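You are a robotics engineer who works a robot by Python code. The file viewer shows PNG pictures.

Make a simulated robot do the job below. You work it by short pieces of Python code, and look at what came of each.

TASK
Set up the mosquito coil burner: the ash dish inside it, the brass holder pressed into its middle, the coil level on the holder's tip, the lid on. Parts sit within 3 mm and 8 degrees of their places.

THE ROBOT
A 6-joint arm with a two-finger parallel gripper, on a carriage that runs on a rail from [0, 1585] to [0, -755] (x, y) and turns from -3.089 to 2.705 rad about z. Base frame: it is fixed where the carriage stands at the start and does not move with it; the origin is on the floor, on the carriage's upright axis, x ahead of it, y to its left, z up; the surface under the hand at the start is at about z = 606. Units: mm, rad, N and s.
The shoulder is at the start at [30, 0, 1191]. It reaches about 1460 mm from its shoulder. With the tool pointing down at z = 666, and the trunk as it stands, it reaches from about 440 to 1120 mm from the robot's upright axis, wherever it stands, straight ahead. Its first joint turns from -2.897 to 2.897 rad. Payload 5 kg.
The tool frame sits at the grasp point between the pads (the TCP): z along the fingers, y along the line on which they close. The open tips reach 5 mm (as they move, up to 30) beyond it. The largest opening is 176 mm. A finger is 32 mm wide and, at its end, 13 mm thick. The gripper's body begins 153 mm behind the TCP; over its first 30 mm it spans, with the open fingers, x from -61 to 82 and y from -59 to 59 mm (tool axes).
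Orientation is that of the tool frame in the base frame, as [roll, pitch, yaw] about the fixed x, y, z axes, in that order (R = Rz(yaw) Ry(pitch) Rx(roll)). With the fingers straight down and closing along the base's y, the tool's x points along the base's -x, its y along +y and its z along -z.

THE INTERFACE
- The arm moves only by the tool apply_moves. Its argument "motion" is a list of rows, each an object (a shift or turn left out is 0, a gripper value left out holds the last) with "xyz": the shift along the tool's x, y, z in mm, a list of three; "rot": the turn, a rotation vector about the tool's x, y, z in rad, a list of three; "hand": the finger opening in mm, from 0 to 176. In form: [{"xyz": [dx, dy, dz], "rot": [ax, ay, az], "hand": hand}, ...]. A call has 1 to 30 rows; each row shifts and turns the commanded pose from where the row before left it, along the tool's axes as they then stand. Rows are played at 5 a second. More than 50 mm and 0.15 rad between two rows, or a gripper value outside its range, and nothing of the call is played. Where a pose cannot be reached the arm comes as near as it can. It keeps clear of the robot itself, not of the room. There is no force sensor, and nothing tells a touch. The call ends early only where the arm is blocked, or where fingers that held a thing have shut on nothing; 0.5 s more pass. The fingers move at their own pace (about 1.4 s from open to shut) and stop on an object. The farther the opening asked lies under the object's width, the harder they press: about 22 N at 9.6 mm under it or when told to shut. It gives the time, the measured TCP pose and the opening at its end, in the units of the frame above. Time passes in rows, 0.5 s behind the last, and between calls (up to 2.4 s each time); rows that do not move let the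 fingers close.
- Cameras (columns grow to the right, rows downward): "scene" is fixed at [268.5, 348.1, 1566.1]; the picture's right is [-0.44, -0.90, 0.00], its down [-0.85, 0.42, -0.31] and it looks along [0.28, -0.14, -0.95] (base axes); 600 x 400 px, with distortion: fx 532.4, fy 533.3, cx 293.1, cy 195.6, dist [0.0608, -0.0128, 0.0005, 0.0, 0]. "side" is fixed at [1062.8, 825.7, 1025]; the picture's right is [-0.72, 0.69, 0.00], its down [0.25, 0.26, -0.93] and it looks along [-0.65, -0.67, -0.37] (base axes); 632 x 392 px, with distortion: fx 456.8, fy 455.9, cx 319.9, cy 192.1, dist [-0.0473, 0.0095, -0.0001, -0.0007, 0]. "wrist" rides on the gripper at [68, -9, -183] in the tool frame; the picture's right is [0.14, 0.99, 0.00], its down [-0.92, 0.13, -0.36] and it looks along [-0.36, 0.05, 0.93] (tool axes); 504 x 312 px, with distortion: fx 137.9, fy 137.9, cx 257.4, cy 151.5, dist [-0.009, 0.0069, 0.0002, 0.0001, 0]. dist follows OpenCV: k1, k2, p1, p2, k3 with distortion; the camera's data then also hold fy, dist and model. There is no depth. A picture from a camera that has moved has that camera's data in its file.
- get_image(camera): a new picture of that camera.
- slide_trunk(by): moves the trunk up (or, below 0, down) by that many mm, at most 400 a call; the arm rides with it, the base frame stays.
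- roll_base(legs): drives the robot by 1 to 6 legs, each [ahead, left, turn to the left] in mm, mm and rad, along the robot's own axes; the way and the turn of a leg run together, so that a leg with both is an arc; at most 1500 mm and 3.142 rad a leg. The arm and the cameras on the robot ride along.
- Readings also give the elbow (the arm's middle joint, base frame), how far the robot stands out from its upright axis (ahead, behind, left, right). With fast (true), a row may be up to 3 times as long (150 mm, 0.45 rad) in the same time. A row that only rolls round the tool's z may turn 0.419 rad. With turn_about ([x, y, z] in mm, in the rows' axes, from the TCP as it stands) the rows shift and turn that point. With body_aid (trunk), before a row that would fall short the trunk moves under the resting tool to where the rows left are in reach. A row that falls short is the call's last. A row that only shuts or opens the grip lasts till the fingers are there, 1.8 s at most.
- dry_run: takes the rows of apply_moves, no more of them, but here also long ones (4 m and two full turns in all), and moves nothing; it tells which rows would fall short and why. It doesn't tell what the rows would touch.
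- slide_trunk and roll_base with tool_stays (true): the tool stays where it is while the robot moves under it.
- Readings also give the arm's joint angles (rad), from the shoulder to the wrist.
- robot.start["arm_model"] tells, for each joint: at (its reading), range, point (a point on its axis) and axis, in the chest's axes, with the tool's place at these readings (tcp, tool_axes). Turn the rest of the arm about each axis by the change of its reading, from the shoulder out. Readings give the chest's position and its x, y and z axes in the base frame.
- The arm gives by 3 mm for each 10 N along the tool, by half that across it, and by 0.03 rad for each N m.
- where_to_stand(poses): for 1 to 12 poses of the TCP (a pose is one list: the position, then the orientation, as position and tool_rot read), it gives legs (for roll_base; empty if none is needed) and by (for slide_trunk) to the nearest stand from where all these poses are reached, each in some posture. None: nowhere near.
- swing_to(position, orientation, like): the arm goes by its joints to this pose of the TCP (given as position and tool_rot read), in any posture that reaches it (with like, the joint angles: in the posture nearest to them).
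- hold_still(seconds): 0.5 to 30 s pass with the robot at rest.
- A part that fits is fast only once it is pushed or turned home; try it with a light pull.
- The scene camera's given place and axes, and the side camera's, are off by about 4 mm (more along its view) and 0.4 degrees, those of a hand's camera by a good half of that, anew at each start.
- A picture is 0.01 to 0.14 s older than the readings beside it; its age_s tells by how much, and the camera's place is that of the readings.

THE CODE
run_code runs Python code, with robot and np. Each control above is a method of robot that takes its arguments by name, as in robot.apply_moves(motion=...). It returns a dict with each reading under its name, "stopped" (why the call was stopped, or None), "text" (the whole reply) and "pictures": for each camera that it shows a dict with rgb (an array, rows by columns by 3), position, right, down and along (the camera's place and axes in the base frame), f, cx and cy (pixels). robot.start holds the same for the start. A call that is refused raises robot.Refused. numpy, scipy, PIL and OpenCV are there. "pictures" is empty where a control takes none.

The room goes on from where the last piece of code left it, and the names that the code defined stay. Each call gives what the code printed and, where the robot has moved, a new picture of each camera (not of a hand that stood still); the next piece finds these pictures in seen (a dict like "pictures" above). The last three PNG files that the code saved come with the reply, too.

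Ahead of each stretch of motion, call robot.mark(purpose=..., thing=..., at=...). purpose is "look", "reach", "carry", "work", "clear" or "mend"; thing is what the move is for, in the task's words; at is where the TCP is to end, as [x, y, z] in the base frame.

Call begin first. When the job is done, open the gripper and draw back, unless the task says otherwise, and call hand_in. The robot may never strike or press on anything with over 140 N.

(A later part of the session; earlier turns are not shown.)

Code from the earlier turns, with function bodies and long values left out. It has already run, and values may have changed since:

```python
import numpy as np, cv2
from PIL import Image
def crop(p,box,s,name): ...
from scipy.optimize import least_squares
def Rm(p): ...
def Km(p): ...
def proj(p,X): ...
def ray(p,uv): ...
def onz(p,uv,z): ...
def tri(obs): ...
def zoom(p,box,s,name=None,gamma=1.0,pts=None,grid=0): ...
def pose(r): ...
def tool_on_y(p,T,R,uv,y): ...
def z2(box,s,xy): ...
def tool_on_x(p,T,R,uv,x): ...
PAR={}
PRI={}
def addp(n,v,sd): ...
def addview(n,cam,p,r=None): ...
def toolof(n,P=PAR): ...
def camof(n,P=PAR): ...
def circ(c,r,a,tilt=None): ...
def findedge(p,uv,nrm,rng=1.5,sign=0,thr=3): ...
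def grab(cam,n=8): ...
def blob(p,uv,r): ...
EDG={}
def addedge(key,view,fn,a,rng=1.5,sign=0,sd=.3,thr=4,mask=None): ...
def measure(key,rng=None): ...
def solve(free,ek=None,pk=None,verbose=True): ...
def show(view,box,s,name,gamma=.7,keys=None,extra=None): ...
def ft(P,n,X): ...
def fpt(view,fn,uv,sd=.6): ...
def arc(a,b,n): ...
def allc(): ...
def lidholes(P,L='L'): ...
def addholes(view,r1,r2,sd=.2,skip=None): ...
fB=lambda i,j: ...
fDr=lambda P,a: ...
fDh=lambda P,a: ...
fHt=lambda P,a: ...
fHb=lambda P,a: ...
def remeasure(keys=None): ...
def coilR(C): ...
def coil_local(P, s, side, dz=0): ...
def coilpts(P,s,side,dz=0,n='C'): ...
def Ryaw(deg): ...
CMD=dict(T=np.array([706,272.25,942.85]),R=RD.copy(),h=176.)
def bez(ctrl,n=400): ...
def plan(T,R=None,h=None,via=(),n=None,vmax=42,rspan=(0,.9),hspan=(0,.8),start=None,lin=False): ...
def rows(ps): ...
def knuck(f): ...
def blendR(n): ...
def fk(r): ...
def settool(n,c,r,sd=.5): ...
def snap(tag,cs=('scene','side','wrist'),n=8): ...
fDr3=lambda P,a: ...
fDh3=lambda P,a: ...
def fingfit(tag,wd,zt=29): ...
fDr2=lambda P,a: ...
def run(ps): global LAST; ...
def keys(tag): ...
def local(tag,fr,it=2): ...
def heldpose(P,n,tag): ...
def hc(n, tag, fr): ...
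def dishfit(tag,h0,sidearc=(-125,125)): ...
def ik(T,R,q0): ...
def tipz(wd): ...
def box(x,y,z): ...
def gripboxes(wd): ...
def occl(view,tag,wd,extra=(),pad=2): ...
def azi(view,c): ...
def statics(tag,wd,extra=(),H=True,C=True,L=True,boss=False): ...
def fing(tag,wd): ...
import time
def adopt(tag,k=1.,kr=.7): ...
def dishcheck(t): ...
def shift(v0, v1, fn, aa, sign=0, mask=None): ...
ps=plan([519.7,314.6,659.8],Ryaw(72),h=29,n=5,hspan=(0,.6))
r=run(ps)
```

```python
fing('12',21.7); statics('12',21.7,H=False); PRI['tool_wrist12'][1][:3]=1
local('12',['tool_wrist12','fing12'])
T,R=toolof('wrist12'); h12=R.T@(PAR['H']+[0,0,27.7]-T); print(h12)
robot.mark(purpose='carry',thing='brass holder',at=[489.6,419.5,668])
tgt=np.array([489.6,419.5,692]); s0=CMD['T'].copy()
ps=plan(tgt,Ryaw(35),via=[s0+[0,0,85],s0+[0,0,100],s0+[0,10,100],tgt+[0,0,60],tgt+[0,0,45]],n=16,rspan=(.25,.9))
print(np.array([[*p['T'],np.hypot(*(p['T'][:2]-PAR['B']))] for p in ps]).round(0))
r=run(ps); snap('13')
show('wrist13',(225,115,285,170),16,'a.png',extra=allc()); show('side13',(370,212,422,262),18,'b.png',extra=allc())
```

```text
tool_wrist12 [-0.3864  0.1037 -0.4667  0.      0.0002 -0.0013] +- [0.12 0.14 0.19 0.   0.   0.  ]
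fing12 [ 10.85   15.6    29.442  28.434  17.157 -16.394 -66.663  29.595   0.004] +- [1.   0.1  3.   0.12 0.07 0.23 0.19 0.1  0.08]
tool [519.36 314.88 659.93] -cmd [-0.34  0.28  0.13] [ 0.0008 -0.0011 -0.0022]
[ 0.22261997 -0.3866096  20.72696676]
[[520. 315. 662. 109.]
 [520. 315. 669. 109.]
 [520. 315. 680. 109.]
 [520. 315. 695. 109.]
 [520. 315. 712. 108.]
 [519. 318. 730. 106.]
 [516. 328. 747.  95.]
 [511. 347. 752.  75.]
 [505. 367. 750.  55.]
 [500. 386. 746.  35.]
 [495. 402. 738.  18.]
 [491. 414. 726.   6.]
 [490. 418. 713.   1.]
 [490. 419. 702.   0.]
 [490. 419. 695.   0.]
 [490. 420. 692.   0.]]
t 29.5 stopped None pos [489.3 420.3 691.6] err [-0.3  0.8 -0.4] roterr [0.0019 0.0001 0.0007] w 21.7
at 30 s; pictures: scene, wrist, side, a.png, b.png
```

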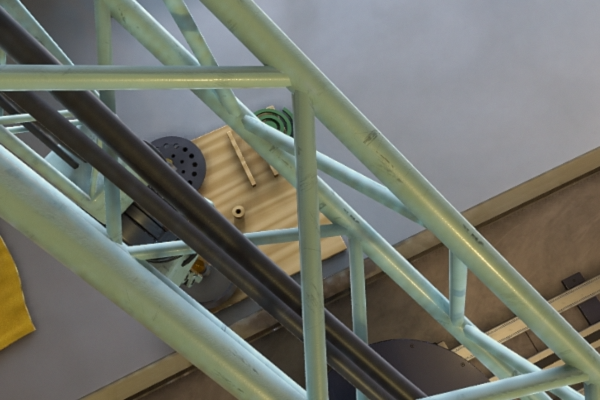

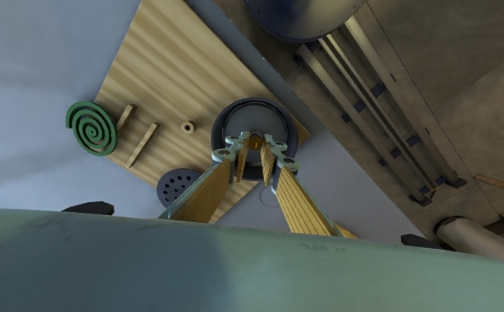

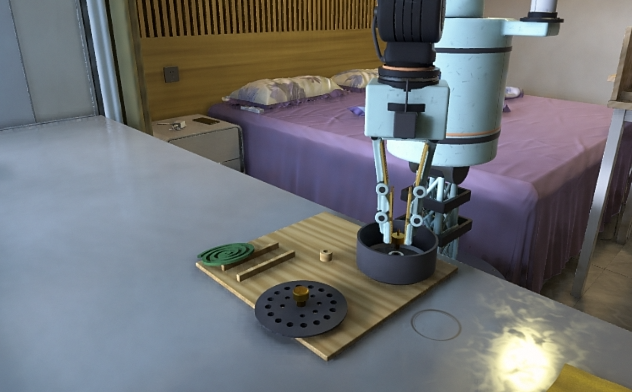

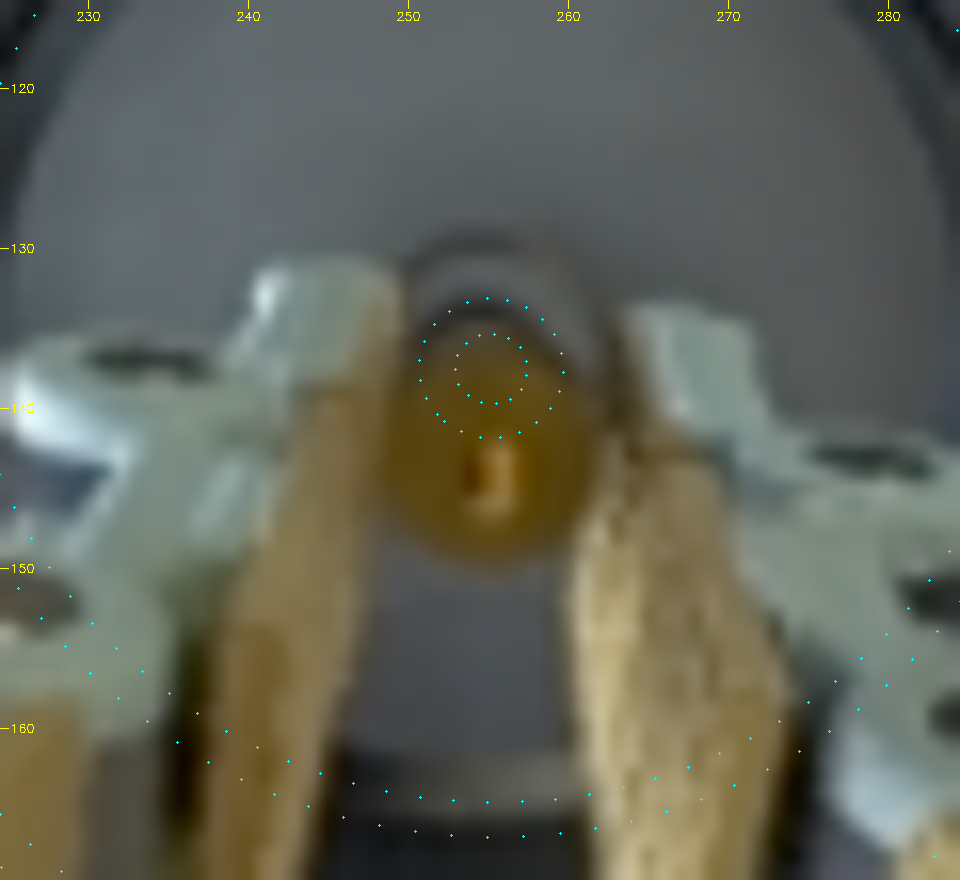

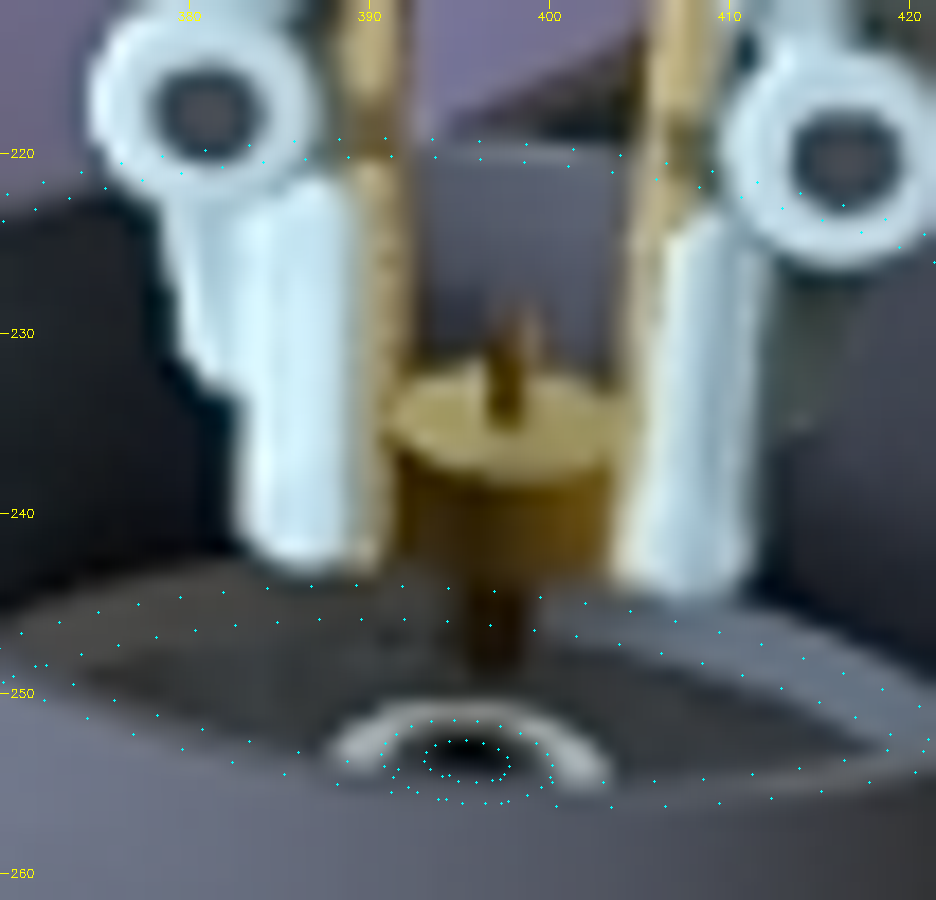

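```python
addp('DB',[*PAR['B'],634.6],2)
def holdercheck(t,hub=True):
    fing(t,21.7); statics(t,21.7,H=False); PRI['tool_wrist'+t][1][:3]=1.5; PRI['tool_wrist'+t][1][3:]=.003
    local(t,['tool_wrist'+t,'fing'+t])
    T,R=toolof('wrist'+t); return T,R
T,R=holdercheck('13')
hH=np.array([.2,0,20.7])
def holderwire(T,R,h=None):
    h=hH if h is None else h
    return np.vstack([circ(h+[0,0,dz],rr,arc(0,360,n)) for rr,dz,n in[(10.85,0,30),(10.85,12,30),(3.8,26,14),(1.8,-11.5,8),(1.8,0,8)]])@R.T+T
st=T+R@(hH+[0,0,26]); print('stem',st,st[:2]-PAR['B'],R.T@np.r_[st[:2]-PAR['B'],0])
c=camof('side13')
def ucentre(c,rows_,u0,u1,f):
    out=[]
    for v in rows_:
        g=f(c['rgbf'][v,u0:u1+1]); bg=np.linspace(g[0],g[-1],len(g)); d=g-bg; d=d*np.sign(d[abs(d).argmax()]); d=np.clip(d,0,None); out.append(((d*np.arange(u0,u1+1)).sum()/d.sum(),d.sum()/d.max()))
    return np.array(out)
def axis_u(c,v):
    U=proj(c,[[*PAR['B'],z] for z in np.linspace(700,620,81)]); return np.interp(v,U[:,1],U[:,0])
rr=[245,246,247]; print(ucentre(c,rr,393,401,lambda x:x[:,2]/x.sum(1)),axis_u(c,rr),proj(c,st))
c0=camof('side0'); rr=[252,253]; print(c0['rgbf'][251:255,389:403].mean(2).round(0),axis_u(c0,rr))
print(c['rgbf'][250:255,386:406].mean(2).round(0))
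v='wrist13'; addedge(('Dhub',v),v,lambda P,a:circ(P['DB'],P['Dd'][2],a),arc(170,260,8),sign=-1); addedge(('Dh',v),v,lambda P,a:circ(P['DB'],P['Dd'][3],a),arc(175,255,6),sign=1)
v='scene11'; addedge(('Dhub',v),v,lambda P,a:circ(P['DB'],P['Dd'][2],a),arc(0,360,14),sign=-1); addedge(('Dh',v),v,lambda P,a:circ(P['DB'],P['Dd'][3],a),arc(0,360,12),sign=1)
v='side13'; addedge(('Dhub',v),v,lambda P,a:circ(P['DB'],P['Dd'][2],a),arc(120,310,12),sign=-1); addedge(('Dh',v),v,lambda P,a:circ(P['DB'],P['Dd'][3],a),arc(120,310,10),sign=1)
solve(['DB']); print(PAR['B'])
show('wrist13',(235,122,275,158),24,'a.png',extra=holderwire(T,R)); show('side13',(380,222,412,260),26,'b.png',.55,extra=holderwire(T,R))
Image.fromarray(np.hstack([zoom(camof('wrist12'),(243,128,268,156),22,None,.6),zoom(camof('wrist13'),(243,128,268,156),22,None,.6)])).save('c.png')
```

```text
tool_wrist13 [-0.581   0.64    0.2141  0.003   0.0017 -0.0016] +- [0.14 0.11 0.2  0.   0.   0.  ]
fing13 [ 10.85   15.6    29.442  28.388  17.186 -16.66  -66.643  29.614  -0.021] +- [1.   0.1  3.   0.12 0.07 0.22 0.19 0.1  0.07]
tool [488.95 420.67 692.33] -cmd [-0.65  1.17  0.33] [ 0.0036  0.0015 -0.0013]
stem [488.71407416 420.72113088 645.63385875] [-0.92841122  1.15984274] [0.09717281 1.4824671  0.00559754]
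[[396.9616711    3.67929599]
 [396.94058966   3.33029848]
 [396.83101609   3.62852893]] [396.08331693 396.01122461 395.93909313] [[396.71055325 248.49755011]]
[[10. 10.  8.  8.  8. 14. 19.  9.  8.  8.  8. 10. 11. 11.]
 [10.  9.  9. 32. 46. 53. 55. 53. 48. 33. 16. 10. 12. 12.]
 [11. 10. 22. 49. 42. 15.  4.  5. 20. 37. 43. 21. 10. 12.]
 [50. 43. 51. 52. 37. 20. 15. 12. 11. 24. 44. 35. 12. 10.]] [395.57784853 395.5054822 ]
[[ 28.  29.  30.  29.  27.  28.  28.  27.  25.  26.  25.  25.  25.  24.  24.  25.  28.  29.  30.  31.]
 [ 29.  30.  26.  27.  32.  83. 102. 110.  97.  92.  99.  94.  80.  60.  37.  23.  25.  29.  30.  32.]
 [ 32.  27.  28.  83. 128. 141. 102.  65.  44.  44.  46.  49.  88. 131. 121.  69.  28.  25.  31.  32.]
 [ 38.  31.  74. 143. 144. 114.  38.  26.   8.   1.   1.  12.  29.  55. 114. 144. 110.  38.  28.  32.]
 [ 64.  55.  71.  97. 100.  60.  36.  29.  16.  12.   9.   8.  19.  36.  77. 137. 149.  91.  30.  31.]]
DB [489.723 419.866 634.695] +- [0.11 0.11 0.16]
[489.64248538 419.56128814]
at 30 s; pictures: a.png, b.png, c.png
```

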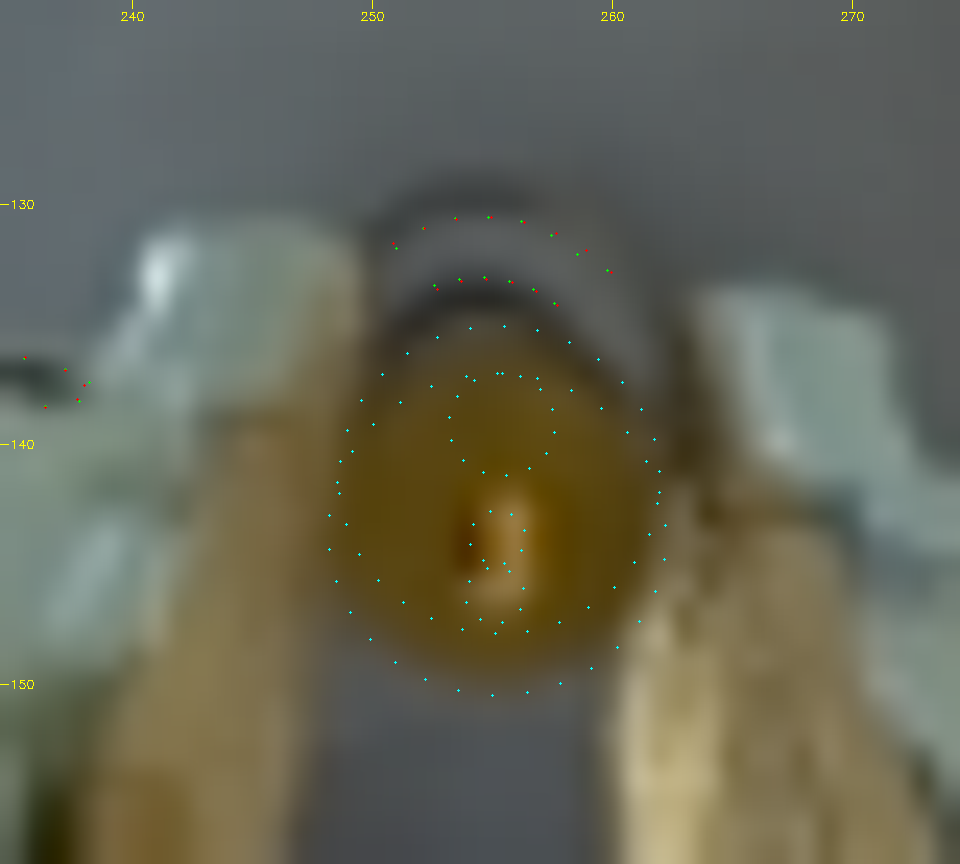

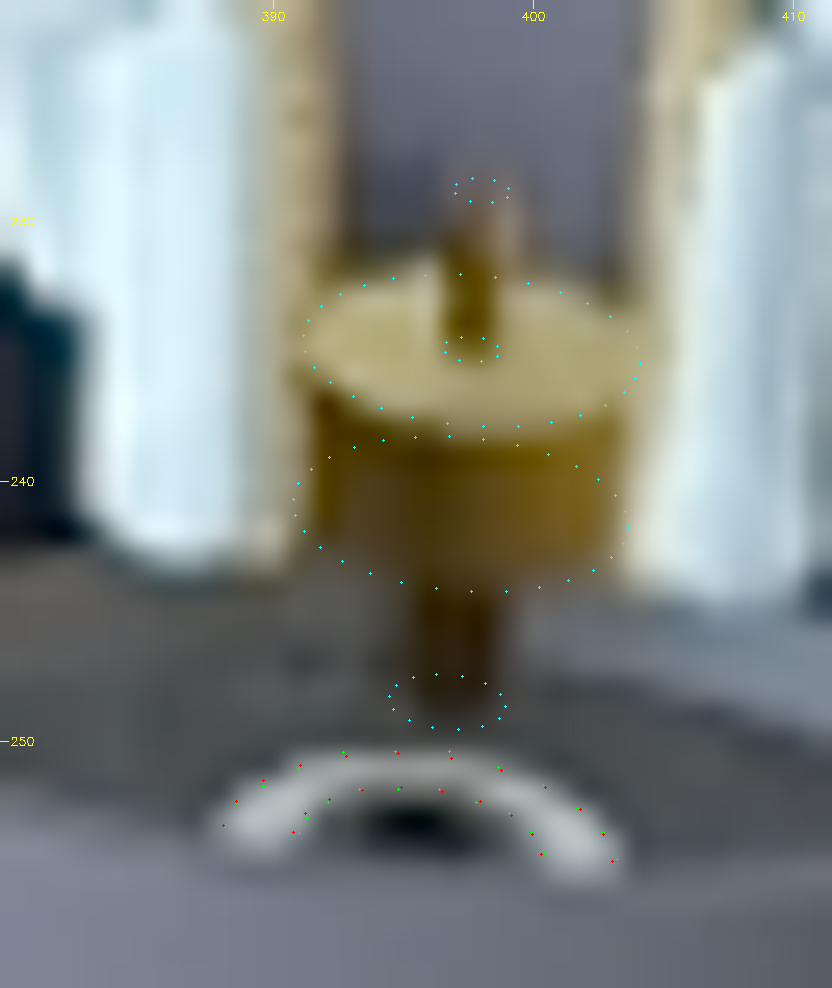

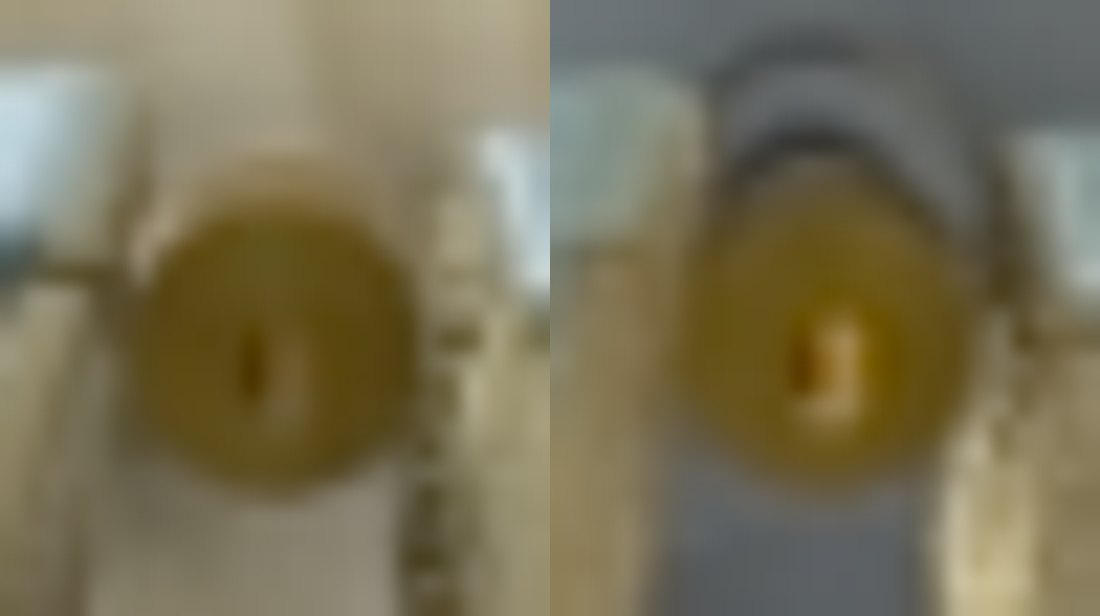

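```python
hH=np.array([.3,0,20.7])
def stemrep(t):
    T,R=holdercheck(t); st=T+R@(hH+[0,0,26]); print('stem',st.round(2),'off tool xy',(R.T@np.r_[st[:2]-PAR['B'],0]).round(2))
    show('wrist'+t,(235,122,275,158),24,'a.png',extra=holderwire(T,R)); show('side'+t,(380,222,412,260),26,'b.png',.55,extra=holderwire(T,R))
adopt('13',1,.6)
r=run(plan([489.9,419.75,684.5],Ryaw(35),via=[[489.9,419.75,690]],n=4)); snap('14'); stemrep('14')
```

```text
t 30.8 stopped None pos [490.3 419.  684.7] err [ 0.4  -0.75  0.2 ] roterr [0.0019 0.0001 0.0007] w 21.7
tool_wrist14 [ 0.138  -0.3563 -0.4328  0.0013  0.0017 -0.0009] +- [0.12 0.1  0.19 0.   0.   0.  ]
fing14 [ 10.85   15.6    29.442  28.329  17.142 -16.436 -66.503  29.642  -0.031] +- [1.   0.1  3.   0.11 0.07 0.21 0.18 0.09 0.07]
tool [490.15 419.22 684.04] -cmd [ 0.25 -0.53 -0.46] [ 0.0017  0.0016 -0.0007]
stem [489.83 419.12 637.34] off tool xy [ 0.09 -0.47 -0.  ]
at 31 s; pictures: scene, wrist, side, a.png, b.png
```

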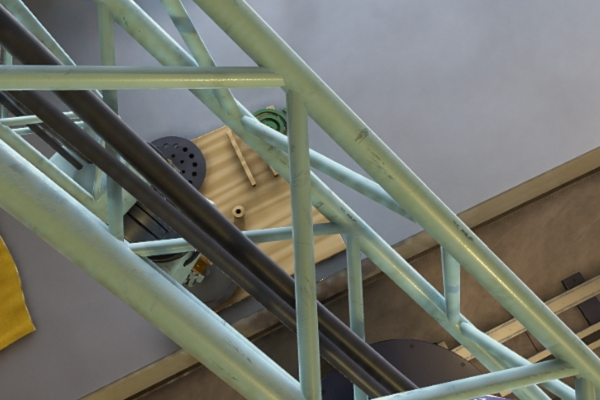

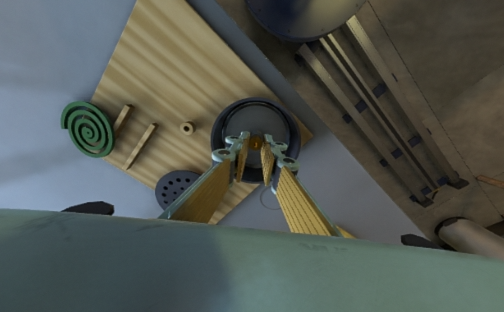

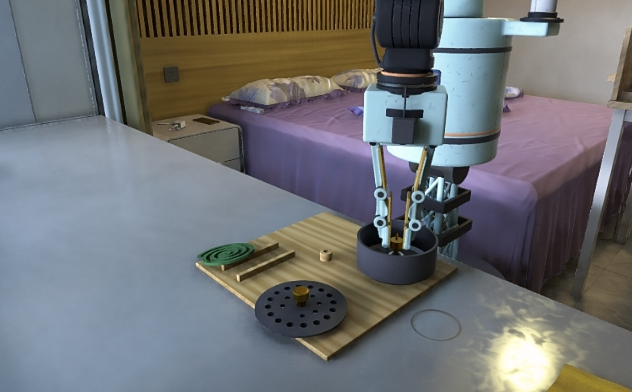

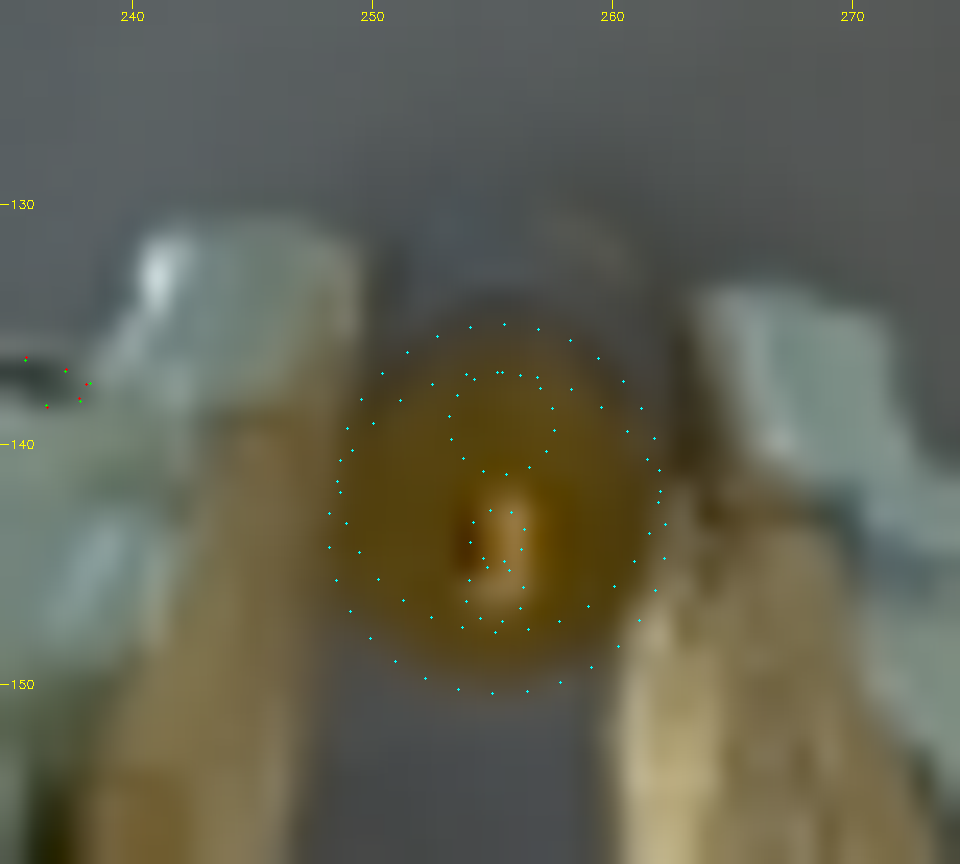

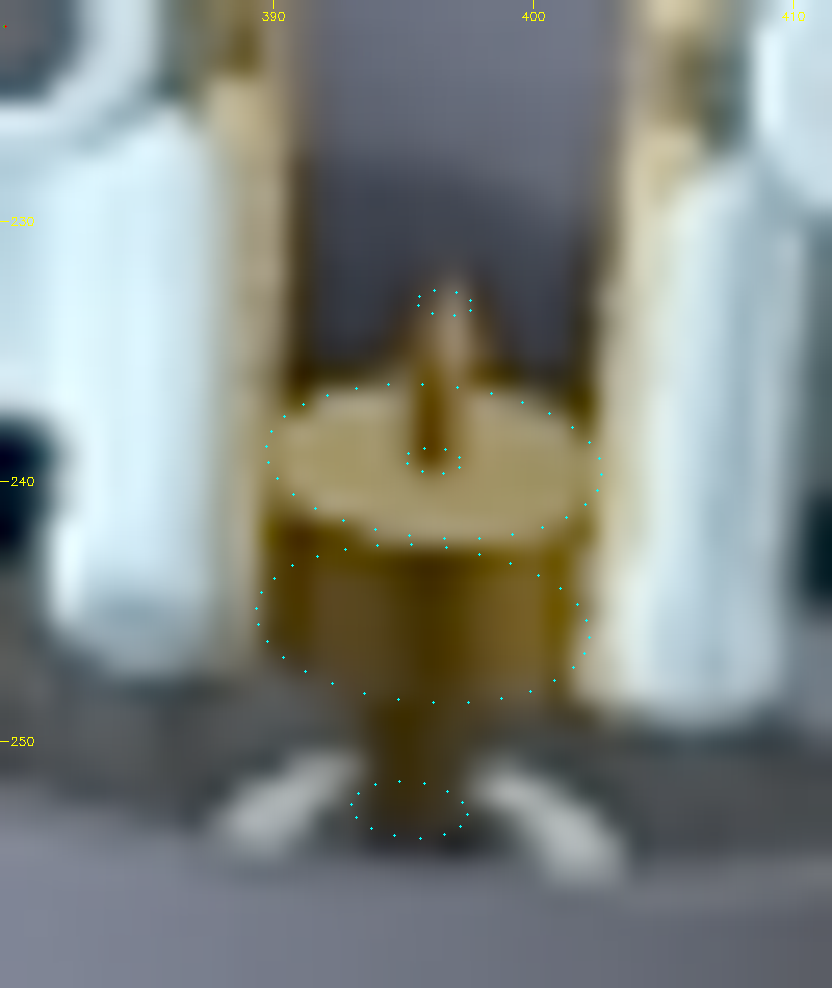

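```python
robot.mark(purpose='work',thing='brass holder',at=[489.9,419.8,667.8])
b=CMD['T']+CMD['R']@[-.05,.35,0]
ps=plan(b-[0,0,1],n=1); ps+=plan(b-[0,0,9],start=ps[-1],n=4)
r=run(ps); snap('15'); stemrep('15')
```

```text
t 32.3 stopped None pos [490.8 420.8 675.9] err [1.06 0.73 0.4 ] roterr [-0.0035 -0.0012  0.0007] w 21.7
tool_wrist15 [ 0.2926 -0.1614  0.681   0.0032  0.0008 -0.0004] +- [0.12 0.1  0.19 0.   0.   0.  ]
fing15 [ 10.85   15.6    29.442  28.278  17.205 -16.697 -66.72   29.565  -0.059] +- [1.   0.1  3.   0.11 0.07 0.21 0.19 0.09 0.07]
tool [490.26 419.91 676.13] -cmd [ 0.52 -0.15  0.63] [ 0.0021 -0.      0.    ]
stem [490.01 419.84 629.43] off tool xy [-0.46  0.01  0.  ]
at 32 s; pictures: scene, wrist, side, a.png, b.png
```

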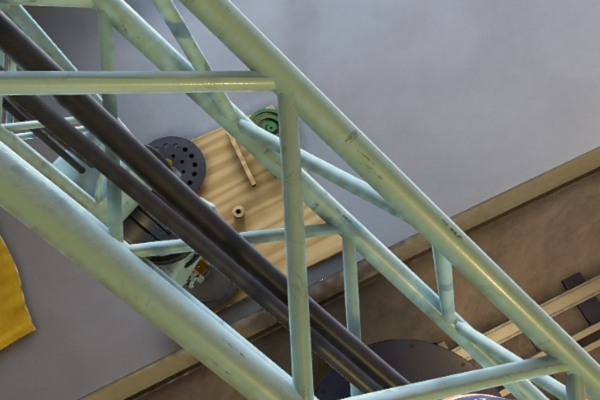

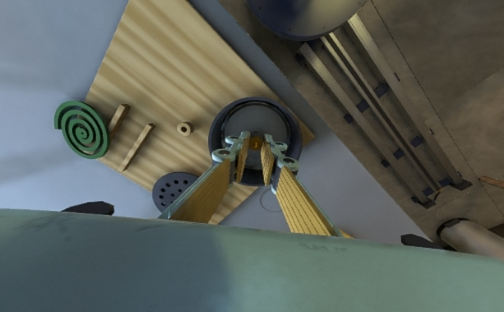

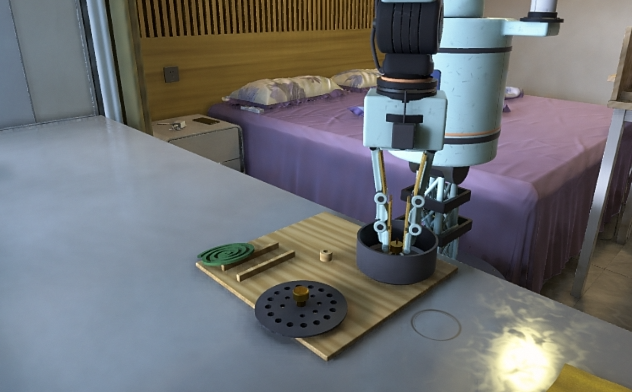

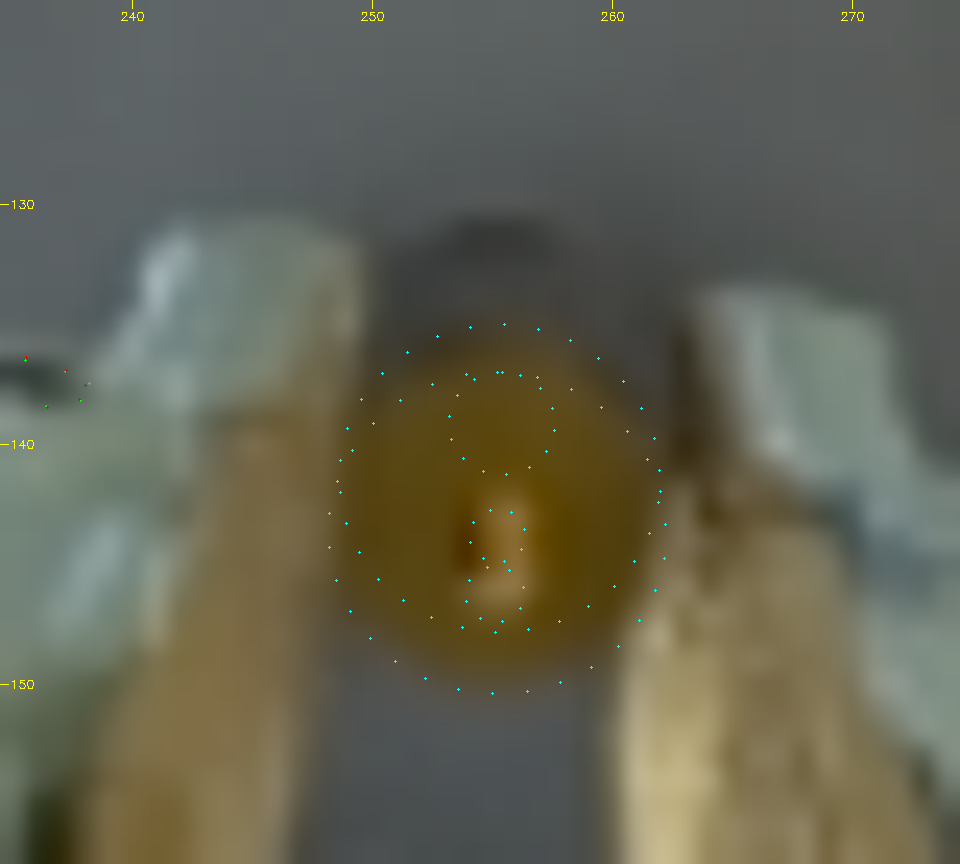

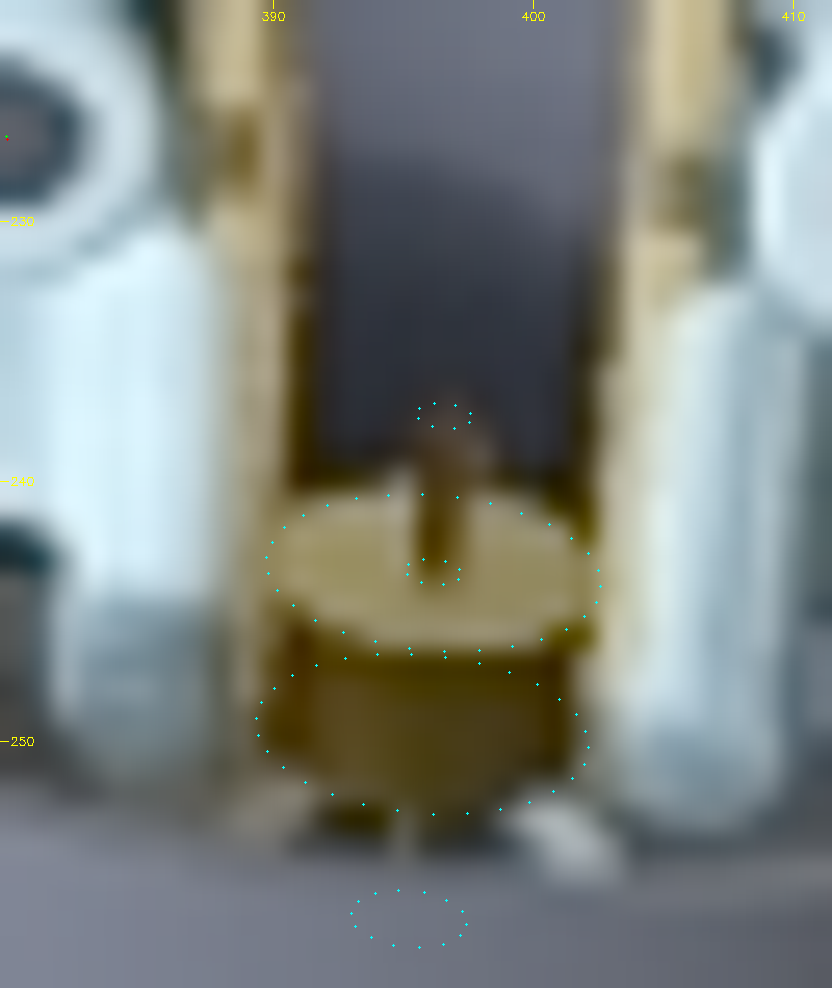

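```python
b=CMD['T'].copy(); b[2]=659.7
ps=plan(b,n=7); ps.append(dict(ps[-1]))
r=run(ps); snap('16'); stemrep('16')
```

```text
t 33.9 stopped None pos [491.1 420.2 664.3] err [1.36 0.13 4.6 ] roterr [-0.0019 -0.0001  0.0007] w 21.7
tool_wrist16 [-0.1601 -0.229   2.7754  0.0094  0.0042  0.001 ] +- [0.11 0.1  0.19 0.   0.   0.  ]
fing16 [ 10.85   15.6    29.442  28.484  17.197 -16.709 -66.6    29.719   0.068] +- [1.   0.1  3.   0.11 0.07 0.22 0.19 0.12 0.07]
tool [489.89 419.93 664.52] -cmd [ 0.15 -0.14  4.82] [0.0087 0.0033 0.0009]
stem [489.49 420.16 617.82] off tool xy [-0.22  0.58  0.01]
at 34 s; pictures: scene, wrist, side, a.png, b.png
```

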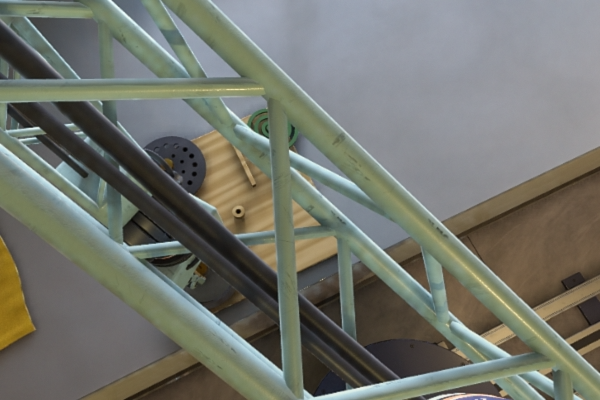

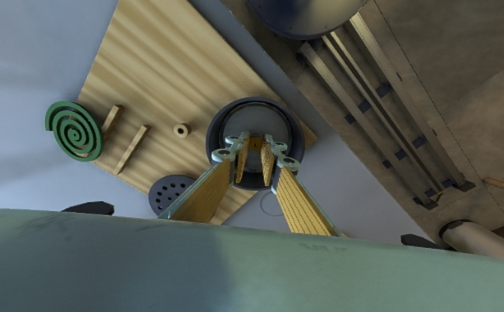

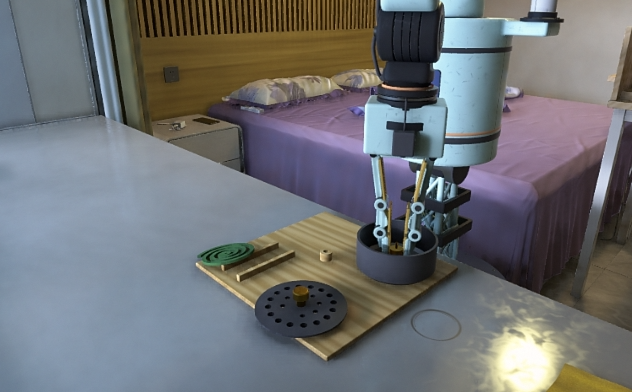

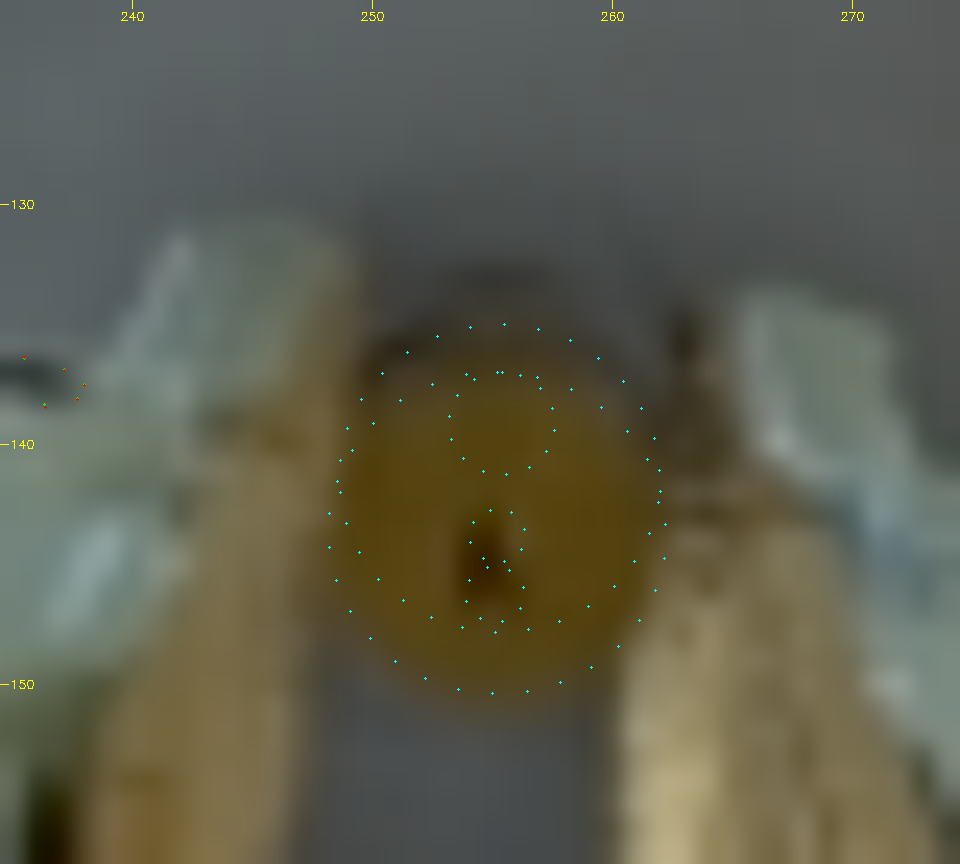

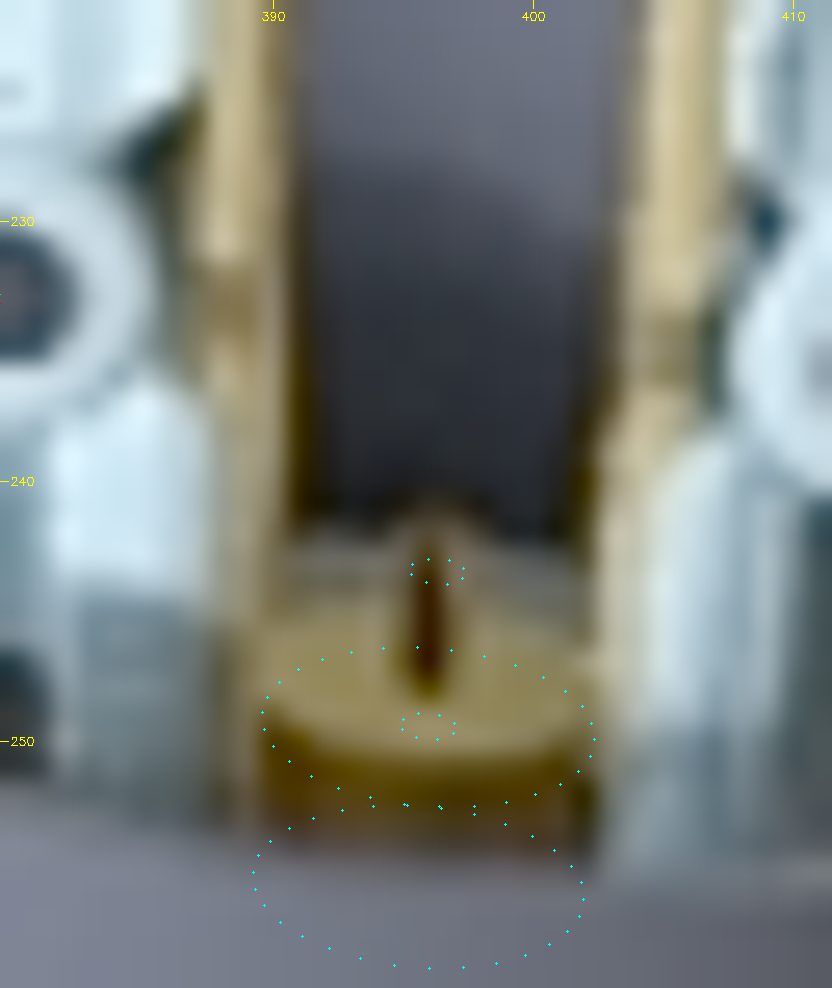

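```python
def collarz(view,z0=647.3,xy=None):
    n='cz'+view; addp(n,[z0],3); xy=PAR['B'] if xy is None else xy
    addedge(('cz',view),view,lambda P,a:circ([*xy,P[n][0]],10.9,a),arc(-5,75,10),sign=-1,rng=2)
    for _ in range(2): solve([n],[('cz',view)],[],verbose=False); measure(('cz',view))
    del EDG[('cz',view)]; z=PAR.pop(n)[0]; return round(z,2)
print(collarz('side15',655.4),toolof('wrist15')[0][2]-20.7,collarz('side16'))
b=CMD['T'].copy(); b[2]=667.0
ps=plan(b,n=4)
r=run(ps); snap('17'); stemrep('17'); print(collarz('side17',648))
print(shift('side0','side17',fB(0,6),arc(-50,120,40)),shift('side0','side16',fB(0,6),arc(-50,120,40)))
```

```text
655.23 655.431210483302 647.33
t 34.8 stopped None pos [491.1 420.3 664.3] err [ 1.36  0.23 -2.7 ] roterr [-0.0041 -0.0004  0.0007] w 21.7
tool_wrist17 [-0.1406 -0.0559 -1.1574 -0.0006  0.0003 -0.0008] +- [0.11 0.09 0.17 0.   0.   0.  ]
fing17 [ 10.85   15.6    29.442  28.397  17.172 -16.602 -66.582  29.654  -0.018] +- [1.   0.1  3.   0.11 0.07 0.21 0.18 0.09 0.07]
tool [490.02 419.95 665.01] -cmd [ 0.28 -0.11 -1.99] [-0.0021 -0.0005 -0.0003]
stem [489.8  419.68 618.31] off tool xy [-0.2   0.01 -0.  ]
647.32
(array([ 0.06, -0.14]), np.int64(39)) (array([ 0.08, -0.08]), np.int64(40))
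at 35 s; pictures: scene, wrist, side, a.png, b.png
```

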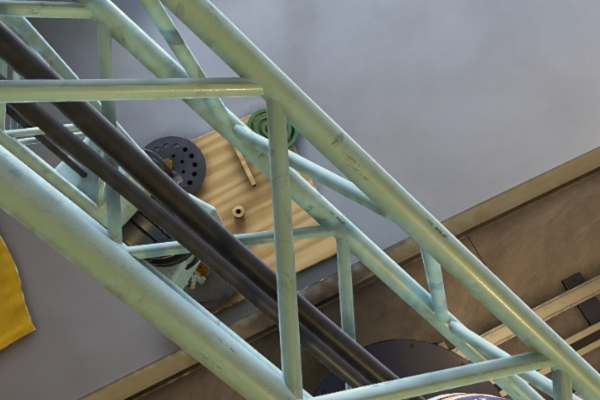

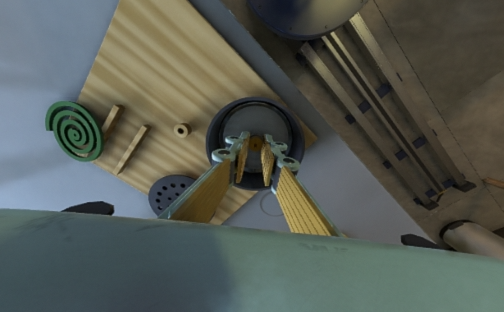

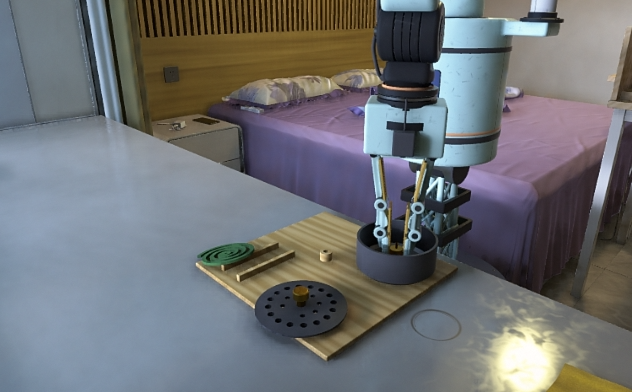

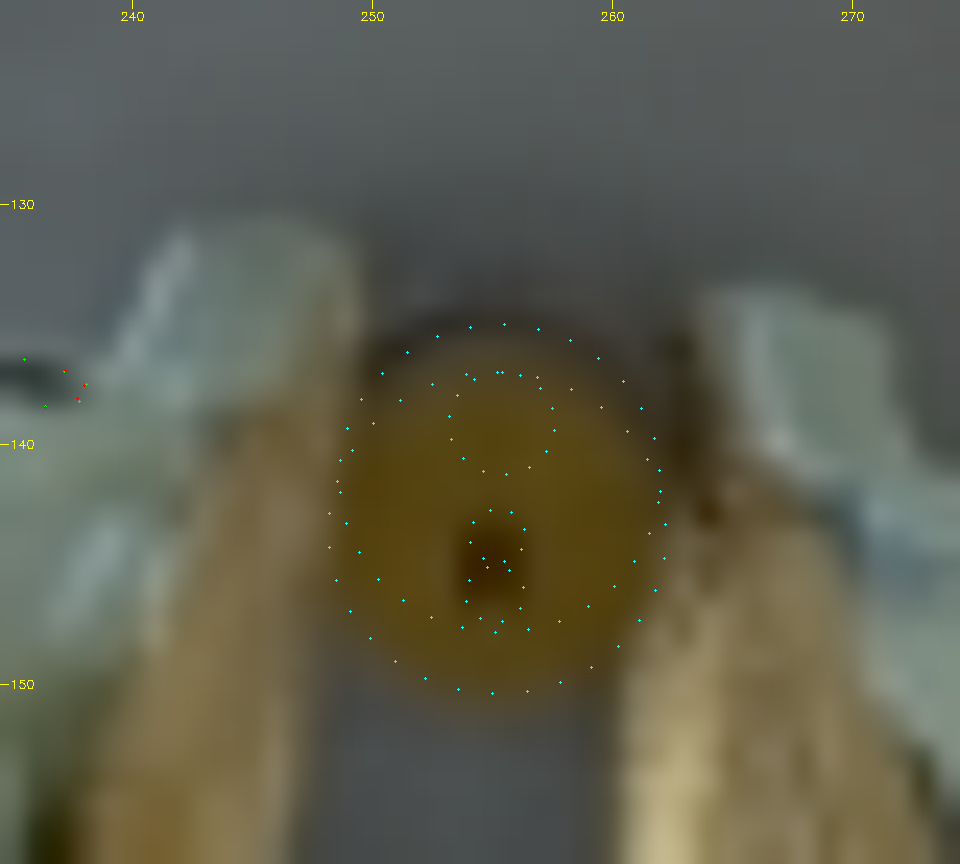

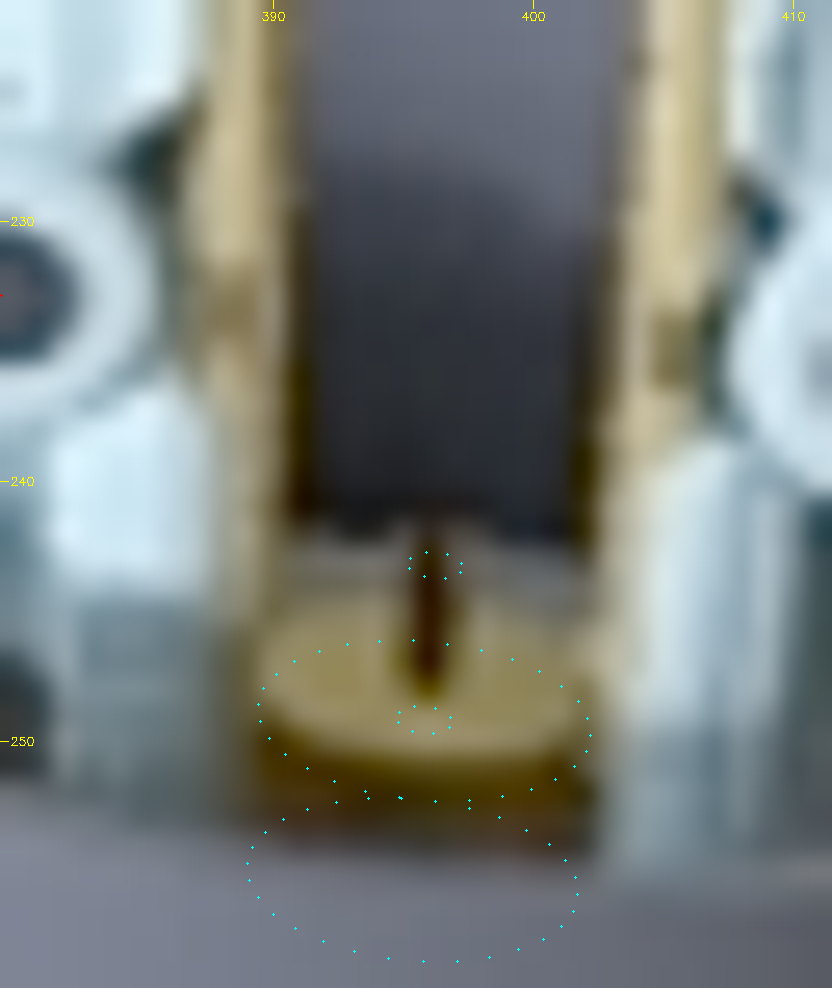

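```python
lin=lambda x:(x/255.)**2.2
for v in('side0','side11','side1','side6'):
    g=lin(camof(v)['rgbf'][228:236,335:345,2]); bg=(g[:,:2].mean(1)+g[:,-2:].mean(1))/2
    print(v,((1-g/bg[:,None]).sum(1)*1.83).round(2))
    g=camof(v)['rgbf'][246:252,334:346,2]; bg=(g[:,:2].mean(1)+g[:,-2:].mean(1))/2; print('  stem',((1-g/bg[:,None]).sum(1)*1.85).round(2))
    g=camof(v)['rgbf'][228:236,335:345,2]; bg=(g[:,:2].mean(1)+g[:,-2:].mean(1))/2; print('  pin srgb',((1-g/bg[:,None]).sum(1)*1.83).round(2))
print([(z,proj(camof('side0'),[*PAR['H'][:2],639.2+z])[0].round(2)) for z in(0,8,10,12,13)])
fr=[n for n in PAR if not(n.startswith('hD') or n.startswith('fing') or n in('Di2',))]
t0=time.time(); solve(['C','Cd','cam_wrist','B','Bd','DB']+[n for n in PAR if n.startswith('tool_') and n!='tool_wrist5'],verbose=['C','Cd','cam_wrist','B','Bd','DB']); print(time.time()-t0)
show('wrist12',(85,32,168,120),12,'a.png',.8)
zoom(camof('wrist12'),(112,69,136,93),30,'b.png',.8)
def fingerwire(wd):
    zt=tipz(wd); out=[]
    for s in(1,-1):
        b=box((-15.6,15.6),(s*wd/2,s*(wd/2+13)),(zt,zt-40))
        for i in range(8):
            for j in range(i):
                if (b[i]!=b[j]).sum()==1: out.append(np.linspace(b[i],b[j],int(np.linalg.norm(b[i]-b[j])/2)+1))
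    return np.vstack(out)
show('side0',(250,35,295,92),18,'c.png',.8,extra=ft(PAR,'wrist0',fingerwire(176)))
```

```text
side0 [ 3.28 -0.12  0.35  2.38  4.7   5.06  4.73  6.1 ]
  stem [9.27 8.4  7.99 7.27 4.24 0.77]
  pin srgb [ 1.49 -0.12  0.04  1.06  2.66  3.18  3.25  4.13]
side11 [ 1.17 -1.26 -3.11 -1.05  3.7   4.56  5.36  9.76]
  stem [9.4  8.53 7.91 7.25 4.45 0.96]
  pin srgb [ 0.5  -0.6  -1.32 -0.5   2.39  3.44  3.85  7.26]
side1 [ 3.52 -0.01  0.54  2.58  4.7   5.01  4.72  5.81]
  stem [9.28 8.4  7.98 7.29 4.26 0.85]
  pin srgb [ 1.6  -0.05  0.15  1.13  2.66  3.14  3.23  3.96]
side6 [ 0.93 -1.72 -3.45 -1.19  3.61  4.48  5.4   9.57]
  stem [9.31 8.44 8.08 7.24 4.35 1.03]
  pin srgb [ 0.39 -0.8  -1.46 -0.57  2.22  3.24  3.75  6.88]
[(0, array([339.28, 237.11])), (8, array([339.36, 233.19])), (10, array([339.37, 232.21])), (12, array([339.39, 231.23])), (13, array([339.4 , 230.73]))]
C [686.58  194.465 623.45    0.223  -0.001  -0.938] +- [0.11 0.08 0.15 0.   0.   0.02]
Cd [52.673 14.1    7.555  4.5  ] +- [0.07 0.03 0.04 1.5 ]
cam_wrist [ 2.4337  1.9196  1.8623 -0.0002 -0.0012 -0.    ] +- [0.07 0.07 0.07 0.   0.   0.  ]
B [489.627 419.574] +- [0.05 0.05]
Bd [ 67.862  63.584 669.036   8.076   4.046 635.152 617.729 616.   ] +- [0.05 0.07 0.11 0.15 0.16 0.46 0.19 4.  ]
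DB [489.711 419.853 634.686] +- [0.12 0.12 0.16]
17.668967485427856
at 35 s; pictures: a.png, b.png, c.png
```

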